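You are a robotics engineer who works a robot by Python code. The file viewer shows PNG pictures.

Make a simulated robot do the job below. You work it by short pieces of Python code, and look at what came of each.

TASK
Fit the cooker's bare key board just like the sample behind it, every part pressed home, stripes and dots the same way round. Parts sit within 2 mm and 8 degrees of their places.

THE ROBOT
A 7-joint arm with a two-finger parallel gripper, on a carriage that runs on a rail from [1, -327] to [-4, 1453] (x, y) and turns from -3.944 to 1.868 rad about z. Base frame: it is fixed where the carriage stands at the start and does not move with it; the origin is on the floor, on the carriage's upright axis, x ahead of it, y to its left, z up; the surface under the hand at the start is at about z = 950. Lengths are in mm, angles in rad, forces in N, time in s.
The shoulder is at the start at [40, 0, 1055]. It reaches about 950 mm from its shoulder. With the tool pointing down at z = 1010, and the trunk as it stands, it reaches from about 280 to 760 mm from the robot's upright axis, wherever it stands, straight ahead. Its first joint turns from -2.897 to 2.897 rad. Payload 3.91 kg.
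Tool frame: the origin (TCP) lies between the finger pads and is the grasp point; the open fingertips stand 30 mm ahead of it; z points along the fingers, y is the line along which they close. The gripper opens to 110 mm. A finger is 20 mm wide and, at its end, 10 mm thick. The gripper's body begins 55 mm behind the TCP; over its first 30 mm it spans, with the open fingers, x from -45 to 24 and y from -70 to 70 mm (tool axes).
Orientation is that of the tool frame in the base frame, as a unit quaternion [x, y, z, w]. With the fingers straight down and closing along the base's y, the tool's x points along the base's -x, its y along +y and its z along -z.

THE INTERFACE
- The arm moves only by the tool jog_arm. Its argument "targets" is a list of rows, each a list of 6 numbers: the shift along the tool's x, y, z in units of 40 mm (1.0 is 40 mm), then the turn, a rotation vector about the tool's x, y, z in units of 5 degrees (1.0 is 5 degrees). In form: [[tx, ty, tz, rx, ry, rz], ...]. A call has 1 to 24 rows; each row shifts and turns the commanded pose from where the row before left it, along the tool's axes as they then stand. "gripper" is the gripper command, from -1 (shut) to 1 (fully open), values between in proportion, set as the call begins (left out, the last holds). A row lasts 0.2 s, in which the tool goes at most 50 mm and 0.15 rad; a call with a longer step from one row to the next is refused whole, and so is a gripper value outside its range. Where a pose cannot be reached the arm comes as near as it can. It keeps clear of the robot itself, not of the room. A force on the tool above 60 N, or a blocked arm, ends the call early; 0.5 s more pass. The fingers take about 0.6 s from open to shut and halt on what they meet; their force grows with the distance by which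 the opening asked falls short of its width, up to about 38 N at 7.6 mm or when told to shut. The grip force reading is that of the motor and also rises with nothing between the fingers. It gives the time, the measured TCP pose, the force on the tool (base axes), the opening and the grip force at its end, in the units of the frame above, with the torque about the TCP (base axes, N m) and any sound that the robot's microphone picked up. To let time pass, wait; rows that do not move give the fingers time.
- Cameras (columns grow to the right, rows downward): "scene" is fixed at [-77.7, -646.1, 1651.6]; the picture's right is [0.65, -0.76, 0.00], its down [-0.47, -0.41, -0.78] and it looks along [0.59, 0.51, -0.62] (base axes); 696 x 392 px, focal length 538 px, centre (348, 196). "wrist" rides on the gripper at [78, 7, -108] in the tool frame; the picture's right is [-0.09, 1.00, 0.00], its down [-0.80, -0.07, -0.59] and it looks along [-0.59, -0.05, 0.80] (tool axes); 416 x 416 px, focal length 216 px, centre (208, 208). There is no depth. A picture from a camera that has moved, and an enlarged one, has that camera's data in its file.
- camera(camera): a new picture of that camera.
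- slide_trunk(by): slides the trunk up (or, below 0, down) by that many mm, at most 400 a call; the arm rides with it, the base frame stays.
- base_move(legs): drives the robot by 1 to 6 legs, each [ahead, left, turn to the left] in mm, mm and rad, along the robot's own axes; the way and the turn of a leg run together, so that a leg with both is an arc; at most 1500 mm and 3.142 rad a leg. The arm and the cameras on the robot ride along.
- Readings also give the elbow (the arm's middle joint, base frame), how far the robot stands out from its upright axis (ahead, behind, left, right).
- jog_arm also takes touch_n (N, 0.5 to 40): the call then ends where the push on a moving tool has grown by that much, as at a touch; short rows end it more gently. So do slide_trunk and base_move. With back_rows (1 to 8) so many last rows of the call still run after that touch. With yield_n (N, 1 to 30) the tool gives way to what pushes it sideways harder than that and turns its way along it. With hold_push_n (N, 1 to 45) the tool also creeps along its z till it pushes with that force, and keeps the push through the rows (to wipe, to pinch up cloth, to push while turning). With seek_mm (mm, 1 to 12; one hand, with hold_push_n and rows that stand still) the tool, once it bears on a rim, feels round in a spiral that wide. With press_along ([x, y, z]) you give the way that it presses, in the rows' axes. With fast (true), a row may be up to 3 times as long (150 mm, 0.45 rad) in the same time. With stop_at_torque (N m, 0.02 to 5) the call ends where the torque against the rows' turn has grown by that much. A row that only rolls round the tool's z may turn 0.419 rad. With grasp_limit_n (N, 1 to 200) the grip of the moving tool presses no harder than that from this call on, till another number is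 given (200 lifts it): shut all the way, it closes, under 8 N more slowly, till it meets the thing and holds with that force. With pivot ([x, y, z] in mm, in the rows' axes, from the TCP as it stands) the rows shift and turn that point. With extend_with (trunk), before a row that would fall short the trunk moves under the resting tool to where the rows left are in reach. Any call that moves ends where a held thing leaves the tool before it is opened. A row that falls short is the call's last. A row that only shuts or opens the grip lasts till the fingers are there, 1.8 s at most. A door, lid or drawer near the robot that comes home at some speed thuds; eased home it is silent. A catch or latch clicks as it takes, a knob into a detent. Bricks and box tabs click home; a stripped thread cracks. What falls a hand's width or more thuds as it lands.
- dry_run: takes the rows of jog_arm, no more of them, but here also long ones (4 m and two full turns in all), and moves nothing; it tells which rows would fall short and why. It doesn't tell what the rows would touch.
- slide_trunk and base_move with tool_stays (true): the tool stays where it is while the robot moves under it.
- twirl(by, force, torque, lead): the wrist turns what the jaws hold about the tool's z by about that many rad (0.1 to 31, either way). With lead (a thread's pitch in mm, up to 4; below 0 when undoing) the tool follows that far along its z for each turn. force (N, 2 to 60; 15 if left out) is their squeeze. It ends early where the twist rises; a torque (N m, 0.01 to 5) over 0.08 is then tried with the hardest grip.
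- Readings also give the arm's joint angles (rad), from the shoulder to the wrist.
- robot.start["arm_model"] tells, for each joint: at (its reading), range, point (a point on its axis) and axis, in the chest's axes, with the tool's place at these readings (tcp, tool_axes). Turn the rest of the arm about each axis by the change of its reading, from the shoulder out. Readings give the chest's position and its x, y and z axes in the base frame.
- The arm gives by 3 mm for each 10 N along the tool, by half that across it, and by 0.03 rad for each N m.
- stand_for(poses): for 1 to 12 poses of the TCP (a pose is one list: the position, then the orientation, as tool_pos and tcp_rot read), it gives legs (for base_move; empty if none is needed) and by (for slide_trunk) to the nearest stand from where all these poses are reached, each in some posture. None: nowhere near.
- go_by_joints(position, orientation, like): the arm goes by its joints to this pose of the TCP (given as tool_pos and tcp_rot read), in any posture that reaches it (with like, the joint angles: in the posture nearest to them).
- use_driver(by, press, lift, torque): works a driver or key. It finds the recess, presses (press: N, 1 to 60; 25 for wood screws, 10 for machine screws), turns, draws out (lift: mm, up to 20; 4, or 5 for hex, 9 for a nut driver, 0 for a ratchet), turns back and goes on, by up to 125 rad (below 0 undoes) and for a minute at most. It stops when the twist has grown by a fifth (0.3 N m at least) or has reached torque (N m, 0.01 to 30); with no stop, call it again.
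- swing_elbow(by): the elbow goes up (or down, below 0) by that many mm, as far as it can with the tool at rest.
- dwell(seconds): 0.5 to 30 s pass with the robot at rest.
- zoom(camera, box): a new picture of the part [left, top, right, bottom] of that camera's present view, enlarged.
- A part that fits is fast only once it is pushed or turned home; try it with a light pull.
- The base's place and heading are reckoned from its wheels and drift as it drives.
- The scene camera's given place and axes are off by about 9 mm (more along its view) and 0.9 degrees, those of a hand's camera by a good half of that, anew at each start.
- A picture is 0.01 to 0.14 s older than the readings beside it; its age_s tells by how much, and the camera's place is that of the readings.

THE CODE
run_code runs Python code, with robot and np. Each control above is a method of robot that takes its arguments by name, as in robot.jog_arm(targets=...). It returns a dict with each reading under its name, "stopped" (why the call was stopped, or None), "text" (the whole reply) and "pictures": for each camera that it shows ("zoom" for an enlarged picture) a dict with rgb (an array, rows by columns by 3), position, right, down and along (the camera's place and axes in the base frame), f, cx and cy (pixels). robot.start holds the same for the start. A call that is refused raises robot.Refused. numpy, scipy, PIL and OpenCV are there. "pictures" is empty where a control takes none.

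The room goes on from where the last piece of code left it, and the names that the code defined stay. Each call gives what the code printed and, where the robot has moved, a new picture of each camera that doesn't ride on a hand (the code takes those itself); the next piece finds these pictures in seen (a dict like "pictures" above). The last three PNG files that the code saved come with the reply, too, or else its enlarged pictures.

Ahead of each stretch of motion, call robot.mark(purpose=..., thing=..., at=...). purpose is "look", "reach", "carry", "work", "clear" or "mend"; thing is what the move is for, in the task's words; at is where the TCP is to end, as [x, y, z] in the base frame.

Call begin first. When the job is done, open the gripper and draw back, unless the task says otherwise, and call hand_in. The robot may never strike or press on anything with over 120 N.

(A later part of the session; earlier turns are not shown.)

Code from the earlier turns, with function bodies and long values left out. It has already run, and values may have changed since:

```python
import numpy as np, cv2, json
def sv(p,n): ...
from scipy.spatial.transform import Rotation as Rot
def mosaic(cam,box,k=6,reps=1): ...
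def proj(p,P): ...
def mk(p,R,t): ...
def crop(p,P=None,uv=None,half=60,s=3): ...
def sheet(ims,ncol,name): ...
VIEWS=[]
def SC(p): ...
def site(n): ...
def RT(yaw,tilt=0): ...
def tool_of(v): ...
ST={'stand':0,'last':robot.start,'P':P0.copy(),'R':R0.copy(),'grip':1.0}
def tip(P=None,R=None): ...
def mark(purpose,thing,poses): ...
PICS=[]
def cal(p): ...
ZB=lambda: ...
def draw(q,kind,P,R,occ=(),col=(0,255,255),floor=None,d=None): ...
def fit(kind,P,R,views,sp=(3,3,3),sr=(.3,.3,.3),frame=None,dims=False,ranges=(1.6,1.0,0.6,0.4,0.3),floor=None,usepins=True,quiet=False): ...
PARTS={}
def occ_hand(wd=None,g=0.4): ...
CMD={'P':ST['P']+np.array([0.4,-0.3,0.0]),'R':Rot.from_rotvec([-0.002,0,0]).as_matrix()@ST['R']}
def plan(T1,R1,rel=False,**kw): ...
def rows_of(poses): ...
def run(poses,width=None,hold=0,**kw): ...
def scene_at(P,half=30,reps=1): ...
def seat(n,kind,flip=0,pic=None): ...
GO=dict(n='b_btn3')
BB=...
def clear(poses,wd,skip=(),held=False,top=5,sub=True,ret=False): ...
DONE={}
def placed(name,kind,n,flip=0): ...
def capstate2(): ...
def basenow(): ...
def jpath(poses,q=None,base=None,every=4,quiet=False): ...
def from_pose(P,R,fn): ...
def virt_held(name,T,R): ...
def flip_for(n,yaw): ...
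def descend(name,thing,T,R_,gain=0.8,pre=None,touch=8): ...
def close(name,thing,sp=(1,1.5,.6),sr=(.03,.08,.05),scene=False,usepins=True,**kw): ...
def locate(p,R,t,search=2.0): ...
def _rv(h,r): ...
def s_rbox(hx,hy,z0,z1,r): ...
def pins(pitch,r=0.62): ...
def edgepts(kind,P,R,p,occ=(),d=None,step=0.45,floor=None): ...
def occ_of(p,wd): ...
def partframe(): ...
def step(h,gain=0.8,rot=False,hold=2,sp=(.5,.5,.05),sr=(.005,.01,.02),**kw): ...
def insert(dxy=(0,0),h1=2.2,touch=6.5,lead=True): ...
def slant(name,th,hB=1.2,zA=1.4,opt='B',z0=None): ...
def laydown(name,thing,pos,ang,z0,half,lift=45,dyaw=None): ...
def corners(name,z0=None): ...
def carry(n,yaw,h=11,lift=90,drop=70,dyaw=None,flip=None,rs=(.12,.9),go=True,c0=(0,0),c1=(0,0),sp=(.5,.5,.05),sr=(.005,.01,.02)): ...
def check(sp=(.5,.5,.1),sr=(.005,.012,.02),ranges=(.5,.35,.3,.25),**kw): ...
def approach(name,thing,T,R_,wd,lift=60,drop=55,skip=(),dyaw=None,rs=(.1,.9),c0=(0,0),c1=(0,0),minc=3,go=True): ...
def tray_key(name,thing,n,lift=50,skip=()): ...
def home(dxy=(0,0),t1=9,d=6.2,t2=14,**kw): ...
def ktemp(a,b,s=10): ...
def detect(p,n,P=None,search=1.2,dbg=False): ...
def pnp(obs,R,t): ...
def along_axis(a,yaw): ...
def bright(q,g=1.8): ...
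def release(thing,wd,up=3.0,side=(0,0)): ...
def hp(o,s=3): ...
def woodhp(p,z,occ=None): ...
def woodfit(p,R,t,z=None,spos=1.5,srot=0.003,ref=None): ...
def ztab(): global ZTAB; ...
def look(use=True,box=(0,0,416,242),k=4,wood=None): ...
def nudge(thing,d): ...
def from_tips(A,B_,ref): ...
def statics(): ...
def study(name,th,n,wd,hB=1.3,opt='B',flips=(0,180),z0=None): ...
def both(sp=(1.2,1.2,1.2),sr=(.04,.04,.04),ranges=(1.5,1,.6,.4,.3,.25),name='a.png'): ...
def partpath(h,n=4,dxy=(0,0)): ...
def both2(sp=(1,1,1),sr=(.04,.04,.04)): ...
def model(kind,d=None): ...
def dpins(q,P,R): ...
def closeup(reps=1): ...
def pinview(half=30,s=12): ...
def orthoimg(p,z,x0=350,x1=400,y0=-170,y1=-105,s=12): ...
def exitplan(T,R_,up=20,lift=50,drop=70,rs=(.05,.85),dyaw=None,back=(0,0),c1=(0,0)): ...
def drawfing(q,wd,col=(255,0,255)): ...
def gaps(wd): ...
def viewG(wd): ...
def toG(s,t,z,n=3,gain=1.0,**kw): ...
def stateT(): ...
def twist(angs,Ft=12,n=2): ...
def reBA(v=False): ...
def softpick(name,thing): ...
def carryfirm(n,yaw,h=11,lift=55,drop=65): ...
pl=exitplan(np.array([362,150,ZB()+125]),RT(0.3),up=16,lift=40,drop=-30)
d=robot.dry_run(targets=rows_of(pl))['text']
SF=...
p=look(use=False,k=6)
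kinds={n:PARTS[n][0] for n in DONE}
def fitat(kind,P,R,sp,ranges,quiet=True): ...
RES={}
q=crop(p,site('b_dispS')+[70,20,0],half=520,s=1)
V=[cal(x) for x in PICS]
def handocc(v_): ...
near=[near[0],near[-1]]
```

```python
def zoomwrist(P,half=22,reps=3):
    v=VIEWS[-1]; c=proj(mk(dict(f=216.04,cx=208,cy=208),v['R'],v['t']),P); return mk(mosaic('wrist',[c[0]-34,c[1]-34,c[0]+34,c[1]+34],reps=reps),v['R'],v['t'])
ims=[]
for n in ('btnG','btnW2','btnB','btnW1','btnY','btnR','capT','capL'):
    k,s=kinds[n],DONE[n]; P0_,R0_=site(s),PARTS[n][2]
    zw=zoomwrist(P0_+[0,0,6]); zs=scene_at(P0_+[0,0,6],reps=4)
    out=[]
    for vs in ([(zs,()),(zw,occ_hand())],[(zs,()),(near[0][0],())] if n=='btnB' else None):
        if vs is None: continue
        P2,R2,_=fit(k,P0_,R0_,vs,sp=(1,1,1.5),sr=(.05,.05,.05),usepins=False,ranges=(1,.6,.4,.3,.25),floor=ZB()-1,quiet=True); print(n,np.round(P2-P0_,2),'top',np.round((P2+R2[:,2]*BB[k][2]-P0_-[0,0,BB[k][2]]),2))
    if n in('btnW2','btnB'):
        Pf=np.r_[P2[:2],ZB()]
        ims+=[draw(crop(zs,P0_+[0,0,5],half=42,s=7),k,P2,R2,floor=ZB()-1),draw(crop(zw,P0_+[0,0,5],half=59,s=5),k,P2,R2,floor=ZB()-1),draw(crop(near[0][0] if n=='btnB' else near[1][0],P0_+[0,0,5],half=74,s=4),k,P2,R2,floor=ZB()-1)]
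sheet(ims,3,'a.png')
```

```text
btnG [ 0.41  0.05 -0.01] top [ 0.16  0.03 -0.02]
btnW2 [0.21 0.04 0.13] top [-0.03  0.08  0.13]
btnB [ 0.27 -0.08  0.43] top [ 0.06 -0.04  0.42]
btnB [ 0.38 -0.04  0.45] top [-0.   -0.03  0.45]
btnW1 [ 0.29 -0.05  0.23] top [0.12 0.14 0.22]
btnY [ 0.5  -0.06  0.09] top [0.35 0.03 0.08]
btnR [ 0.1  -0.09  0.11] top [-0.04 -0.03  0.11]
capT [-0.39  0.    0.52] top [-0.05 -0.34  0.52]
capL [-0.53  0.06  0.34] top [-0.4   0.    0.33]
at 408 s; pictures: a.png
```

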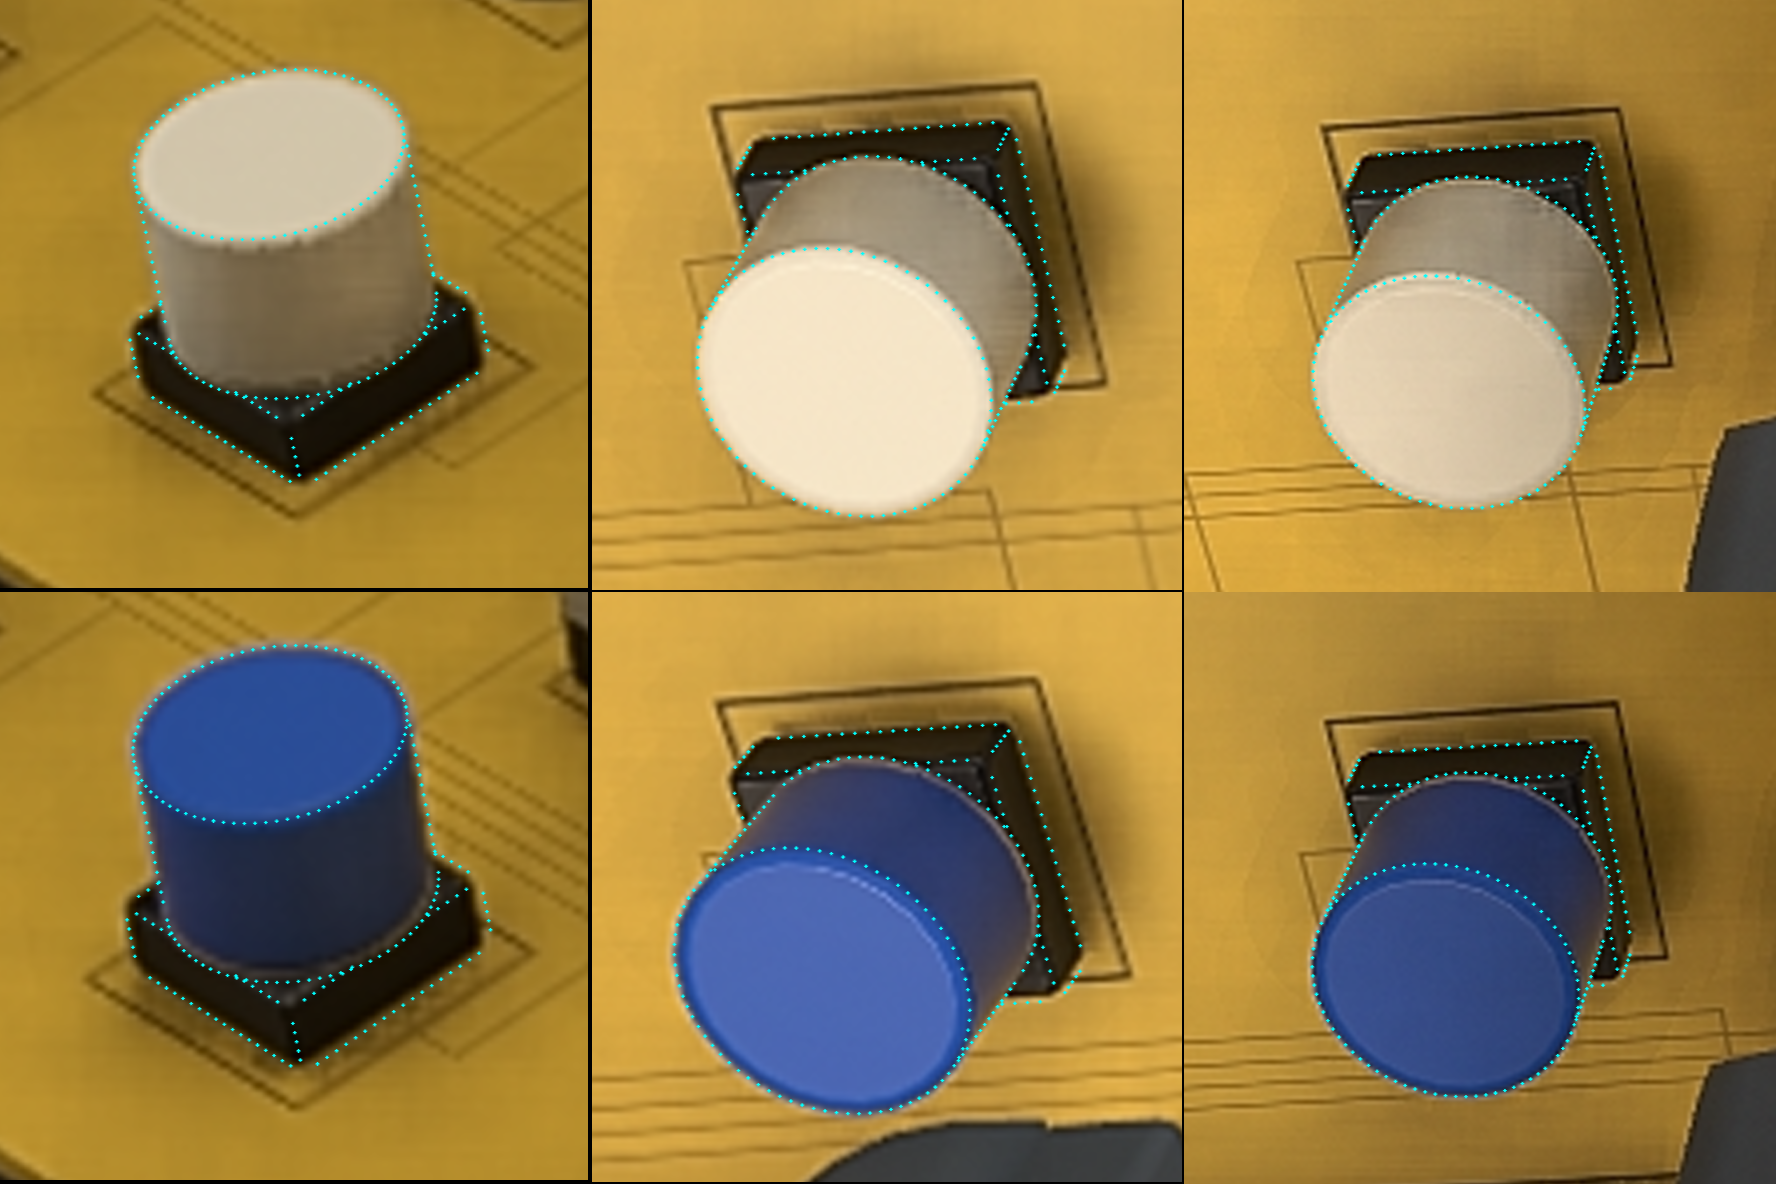

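```python
def presstop(name,thing,lift=0,drop=40):
    P2,R2=RES[name]; top=P2+R2[:,2]*BB[kinds[name]][2]
    pl=plan(top+[0,0,4.0],RT(0.3),c0=[0,0,lift] if lift else None,c1=[0,0,drop]); l=clear(pl,0,skip=[name],ret=True,top=2); print(l); d=robot.dry_run(targets=rows_of(pl))['text']
    if 'every row' not in d or l[0][1][0]<3: print('NOT RUN',d); return
    mark('reach',thing,pl); r=run(pl,width=0,hold=2); p=look(); e=tip()-top; print('  over top',e)
    if np.hypot(*e[:2])>3: return
    n=7; pl=[(CMD['P']+[-e[0]*.7,-e[1]*.7,-(e[2]+5.8)*u],CMD['R']) for u in np.linspace(0,1,n+1)[1:]]; mark('work',thing,pl); r=run(pl,touch_n=22,hold=2); p=look(use=False); print('  tip over flush top',tip()[2]-ZB()-BB[kinds[name]][2])
    return p
p=presstop('btnB','blue key')
sv(crop(p,site('b_btn3'),half=150,s=2),'a.png')
```

```text
[(('tips', 'disp'), (np.float64(15.3735377343351), 5.0)), (('tips', 'board'), (np.float64(18.33510679582531), 5.0))]
t 409.4 stop: None | F [0.12, 0.11, -0.07] T [-0.01, 0.03, 0.0] w 0.0 ff 29.7 q [-0.77  0.39  0.    1.75  0.    1.    0.76]
look: 24 feats rms 0.014 sd [0.19 0.16 0.14] | tip [401.82  32.72 991.7 ] seen-cmd [ 0.91  0.08 -0.72] mrad [0.3 4.5 1. ]
  over top [0.91 0.08 3.28]
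t 411.4 stop: None | F [-0.75, -0.79, 11.42] T [-0.09, 0.05, 0.0] w 0.0 ff 29.3 q [-0.77  0.4   0.    1.76  0.    0.98  0.76]
look: 25 feats rms 0.013 sd [0.18 0.16 0.14] | tip [401.09  32.3  987.7 ] seen-cmd [ 0.64 -0.29  4.5 ] mrad [1.6 1.2 0.7]
  tip over flush top -0.2873179100545489
at 411 s; pictures: scene, a.png
```

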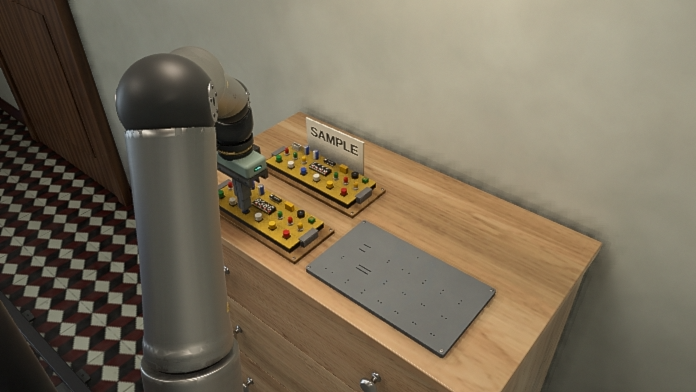

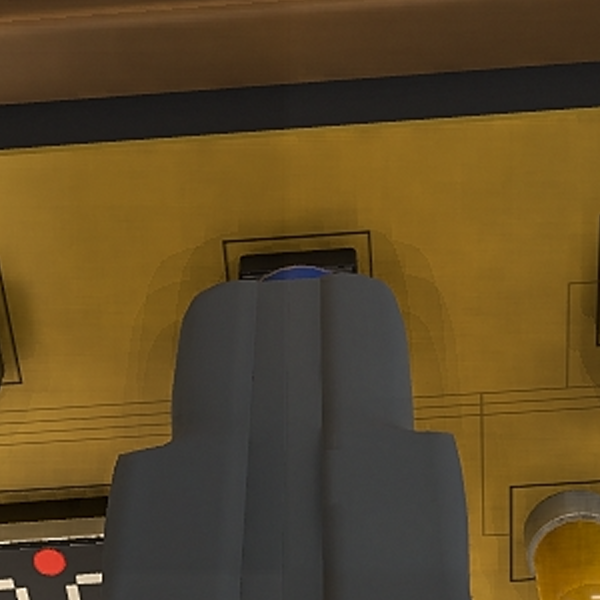

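```python
name='capT'
P2,R2=RES[name]; top=P2+R2[:,2]*BB[kinds[name]][2]
print(top, tip(CMD['P'],CMD['R']), ZB())
pl=plan(top+[0,0,4.0],RT(0.3),c0=[0,0,55],c1=[0,0,40])
for P,R in pl: print(np.round(tip(P,R),1))
print(clear(pl,0,skip=[name],ret=True,top=5))
print(robot.dry_run(targets=rows_of(pl))['text'])
print(kinds)
```

```text
[461.68  81.53 995.12] [400.45  32.6  983.2 ] 974.0880093455334
[402.1  33.9 997.9]
[ 416.3   45.3 1020.6]
[ 444.4   67.7 1025.5]
[ 459.5   79.8 1011.1]
[461.7  81.5 999.1]
[(('tips', 'btnB'), (np.float64(9.866878246863724), 0.0)), (('tips', 'capL'), (np.float64(13.221033266971922), 4.0)), (('tips', 'ledG'), (np.float64(16.16562260798121), 4.0)), (('tips', 'ledY1'), (np.float64(16.985331016054083), 4.0)), (('tips', 'conn'), (np.float64(17.397215998021316), 4.0))]
every row is in reach
{'btnW1': 'btn', 'btnB': 'btn', 'ic': 'ic', 'capT': 'cap', 'film': 'film', 'conn': 'conn', 'btnR': 'btn', 'buzz': 'buzz', 'ledR2': 'led', 'ledY2': 'led', 'btnY': 'btn', 'trim': 'trim', 'capL': 'cap', 'disp': 'disp', 'ledR1': 'led', 'ledY1': 'led', 'ledG': 'led', 'ledT': 'led', 'btnW2': 'btn', 'btnG': 'btn'}
at 411 s; pictures: scene
```

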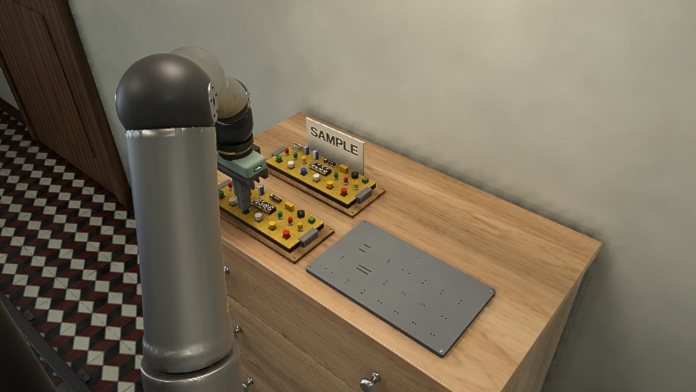

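```python
p=presstop('capT','capacitor',lift=55,drop=40)
print(ST['last']['text'])
if p is not None: sv(p['rgb'] if isinstance(p,dict) else p,'a.png')
```

```text
[(('tips', 'btnB'), (np.float64(9.866878246863724), 0.0)), (('tips', 'capL'), (np.float64(13.221033266971922), 4.0))]
t 412.9 stop: None | F [0.29, 0.42, 0.02] T [0.05, -0.01, -0.02] w 0.0 ff 29.2 q [-0.75  0.57  0.01  1.44 -0.    1.14  0.75]
look: 25 feats rms 0.010 sd [0.22 0.11 0.12] | tip [461.76  81.02 999.64] seen-cmd [ 0.09 -0.51  0.51] mrad [-0.7  4.7  0.7]
  over top [ 0.09 -0.51  4.51]
t 414.9 stop: None | F [-0.58, -0.73, 11.98] T [0.0, 0.03, 0.01] w 0.0 ff 29.8 q [-0.76  0.58  0.01  1.44 -0.    1.12  0.75]
look: 26 feats rms 0.011 sd [0.22 0.11 0.12] | tip [461.69  82.25 994.78] seen-cmd [0.05 0.47 5.87] mrad [2.7 0.2 0.4]
  tip over flush top 0.19599574912354
clock: 414.9
tool_pos: [461.3, 81.9, 1025.0]
tcp_rot: [-0.002, 1.0, 0.001, 0.001]
ft_force: [-0.2, -0.5, 11.9]
mean force: [-0.58, -0.73, 11.98]
torque: [0.0, 0.03, 0.01]
gripper_width: 0.0
finger_force: 29.8
joint angles: [-0.756, 0.579, 0.007, 1.442, -0.002, 1.121, 0.754]
elbow: [217.6, -153.7, 1351.8]
joints allow a turn about the tool's z of: [2.793, -4.363]
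trunk travel left (down, up): [-500.0, 90.0]
robot x, y, heading: [-2.0, -317.4, -0.001]
stands out: [516.0, 209.0, 1980.0, 221.0]
chest position: [-0.2, -317.4, 1054.6]
chest axes: [[1.0, -0.0019, 0.0005], [0.0019, 1.0, 0.0004], [-0.0005, -0.0004, 1.0]]
Traceback (most recent call last):
  File "code245", line 3, in <module>
    if p is not None: sv(p['rgb'] if isinstance(p,dict) else p,'a.png')
                      ~~^^^^^^^^^^^^^^^^^^^^^^^^^^^^^^^^^^^^^^^^^^^^^^^
  File "code1", line 5, in sv
    def sv(p,n): Image.fromarray(p['rgb']).save(n)
                                 ~^^^^^^^
IndexError: only integers, slices (`:`), ellipsis (`...`), numpy.newaxis (`None`) and integer or boolean arrays are valid indices
at 415 s; pictures: scene, 4010_zoom.png, 4011_zoom.png, 4012_zoom.png
```

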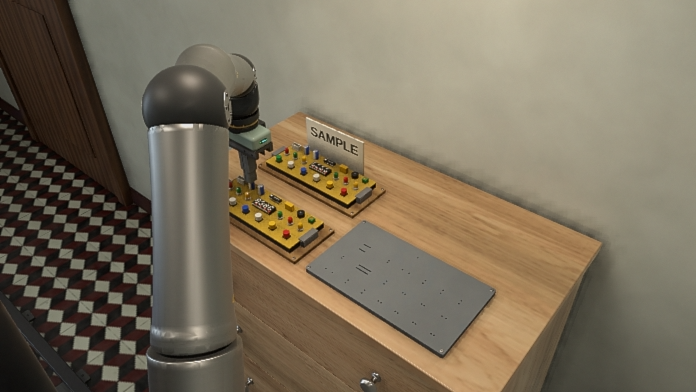

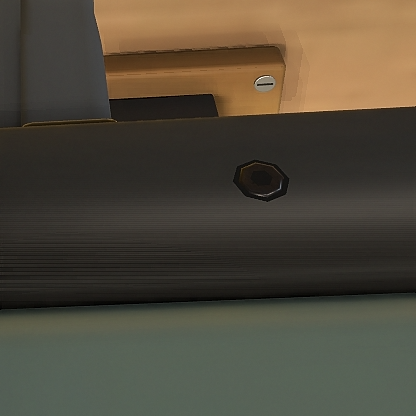

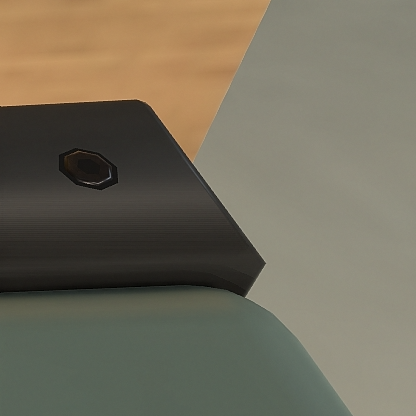

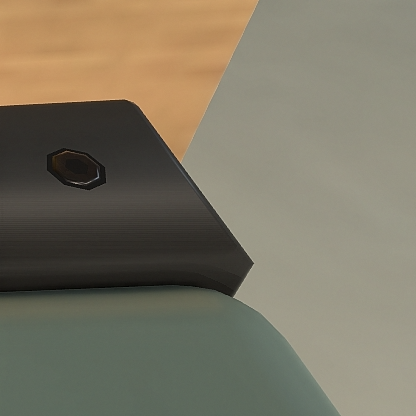

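```python
pl=exitplan(np.array([362,150,ZB()+125]),RT(0.3),up=20,lift=40,drop=-30)
for P,R in pl: print(np.round(tip(P,R),1))
l=clear(pl[2:],110,ret=True,top=4); print(l)
l0=clear(pl[:3],0,ret=True,top=3); print(l0)
d=robot.dry_run(targets=rows_of(pl))['text']; print(d)
if 'every row' in d and l[0][1][0]>10 and l0[0][1][0]>5:
    mark('clear','key board',pl); run(pl[:2]); r=run(pl[2:],width=110,hold=2); print(r['text'])
```

```text
[ 461.6   81.8 1008.9]
[ 457.5   84.6 1022.7]
[ 438.6   97.6 1041.5]
[ 411.   116.4 1058.2]
[ 383.2  135.5 1074.1]
[ 366.3  147.  1088.2]
[ 362.   150.  1099.1]
[(('tips', 'capL'), (np.float64(47.51870680081509), 0.0)), (('tips', 'ledY1'), (np.float64(51.27939472865866), 0.0)), (('tips', 'btnB'), (np.float64(57.70212539091738), 0.0)), (('tips', 'capT'), (np.float64(57.71647737216039), 0.0))]
[(('tips', 'capT'), (np.float64(14.292357385686746), 0.0)), (('tips', 'capL'), (np.float64(19.11695363589863), 0.0)), (('tips', 'ledG'), (np.float64(22.34458030989647), 0.0))]
every row is in reach
t 415.8 stop: None | F [0.0, 0.5, -0.3] T [0.03, -0.01, -0.02] w 0.0 ff 29.4 q [-0.76  0.55  0.01  1.41 -0.    1.18  0.76]
t 417.2 stop: None | F [-0.08, 0.31, 0.55] T [0.0, 0.02, -0.02] w 109.9 ff 0.0 q [-0.94  0.47  0.05  1.32 -0.02  1.34  0.98]
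clock: 417.2
tool_pos: [362.7, 149.0, 1129.2]
tcp_rot: [-0.001, 1.0, 0.003, 0.001]
ft_force: [0.9, 0.4, 0.6]
mean force: [-0.08, 0.31, 0.55]
torque: [0.0, 0.02, -0.02]
gripper_width: 109.9
finger_force: 0.0
joint angles: [-0.937, 0.469, 0.047, 1.323, -0.021, 1.344, 0.977]
elbow: [162.2, -149.0, 1377.3]
joints allow a turn about the tool's z of: [2.269, -4.538]
trunk travel left (down, up): [-500.0, 90.0]
robot x, y, heading: [-2.0, -317.4, -0.001]
stands out: [414.0, 209.0, 1980.0, 221.0]
chest position: [0.3, -316.9, 1054.6]
chest axes: [[1.0, -0.0019, -0.0001], [0.0019, 1.0, -0.0001], [0.0001, 0.0001, 1.0]]
at 417 s; pictures: scene
```

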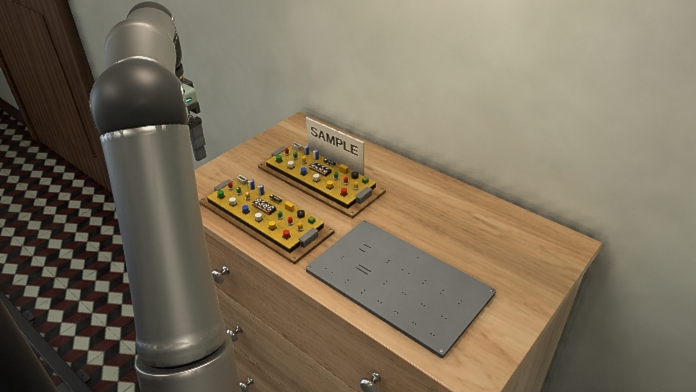

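```python
SF=SC(mosaic('scene',[190,130,395,270],reps=3)); sv(SF,'a.png'); print(SF['rgb'].shape)
try:
    a=seat('b_btn3','btn',0); b=seat('b_cap1','cap',180)
except Exception as e: print('err',e)
```

```text
(840, 1230, 3)
 fit btn n 258 med 0.131 dp [ 0.05 -0.02  0.08] deg [ 0.56 -0.43 -0.84] sd [0.11 0.13 0.16] [0.59 0.52 1.01]
 fit cap n 318 med 0.068 dp [-0.22  0.16  0.06] deg [-0.25  0.27  1.04] sd [0.1  0.12 0.15] [0.45 0.39 0.74]
at 417 s; pictures: a.png
```

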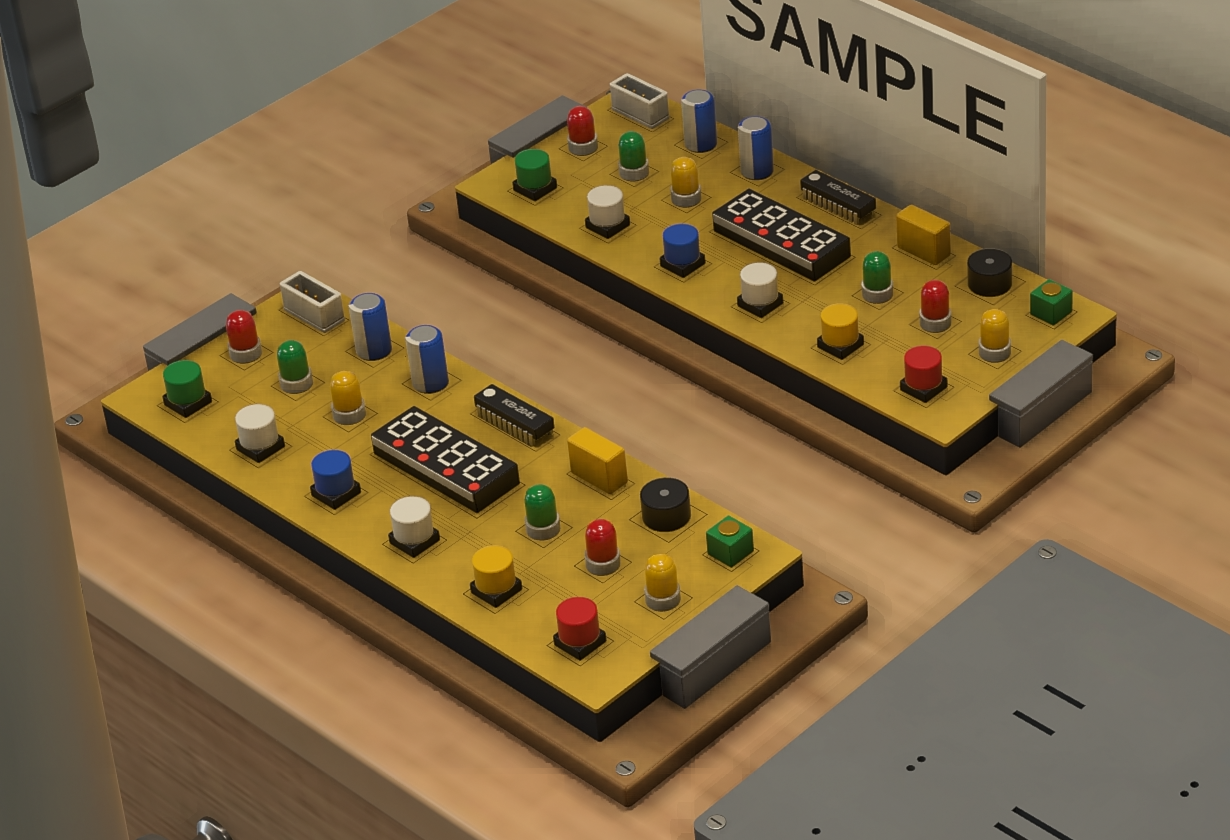

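Request:
hand_in()

```text
Handed in.
```

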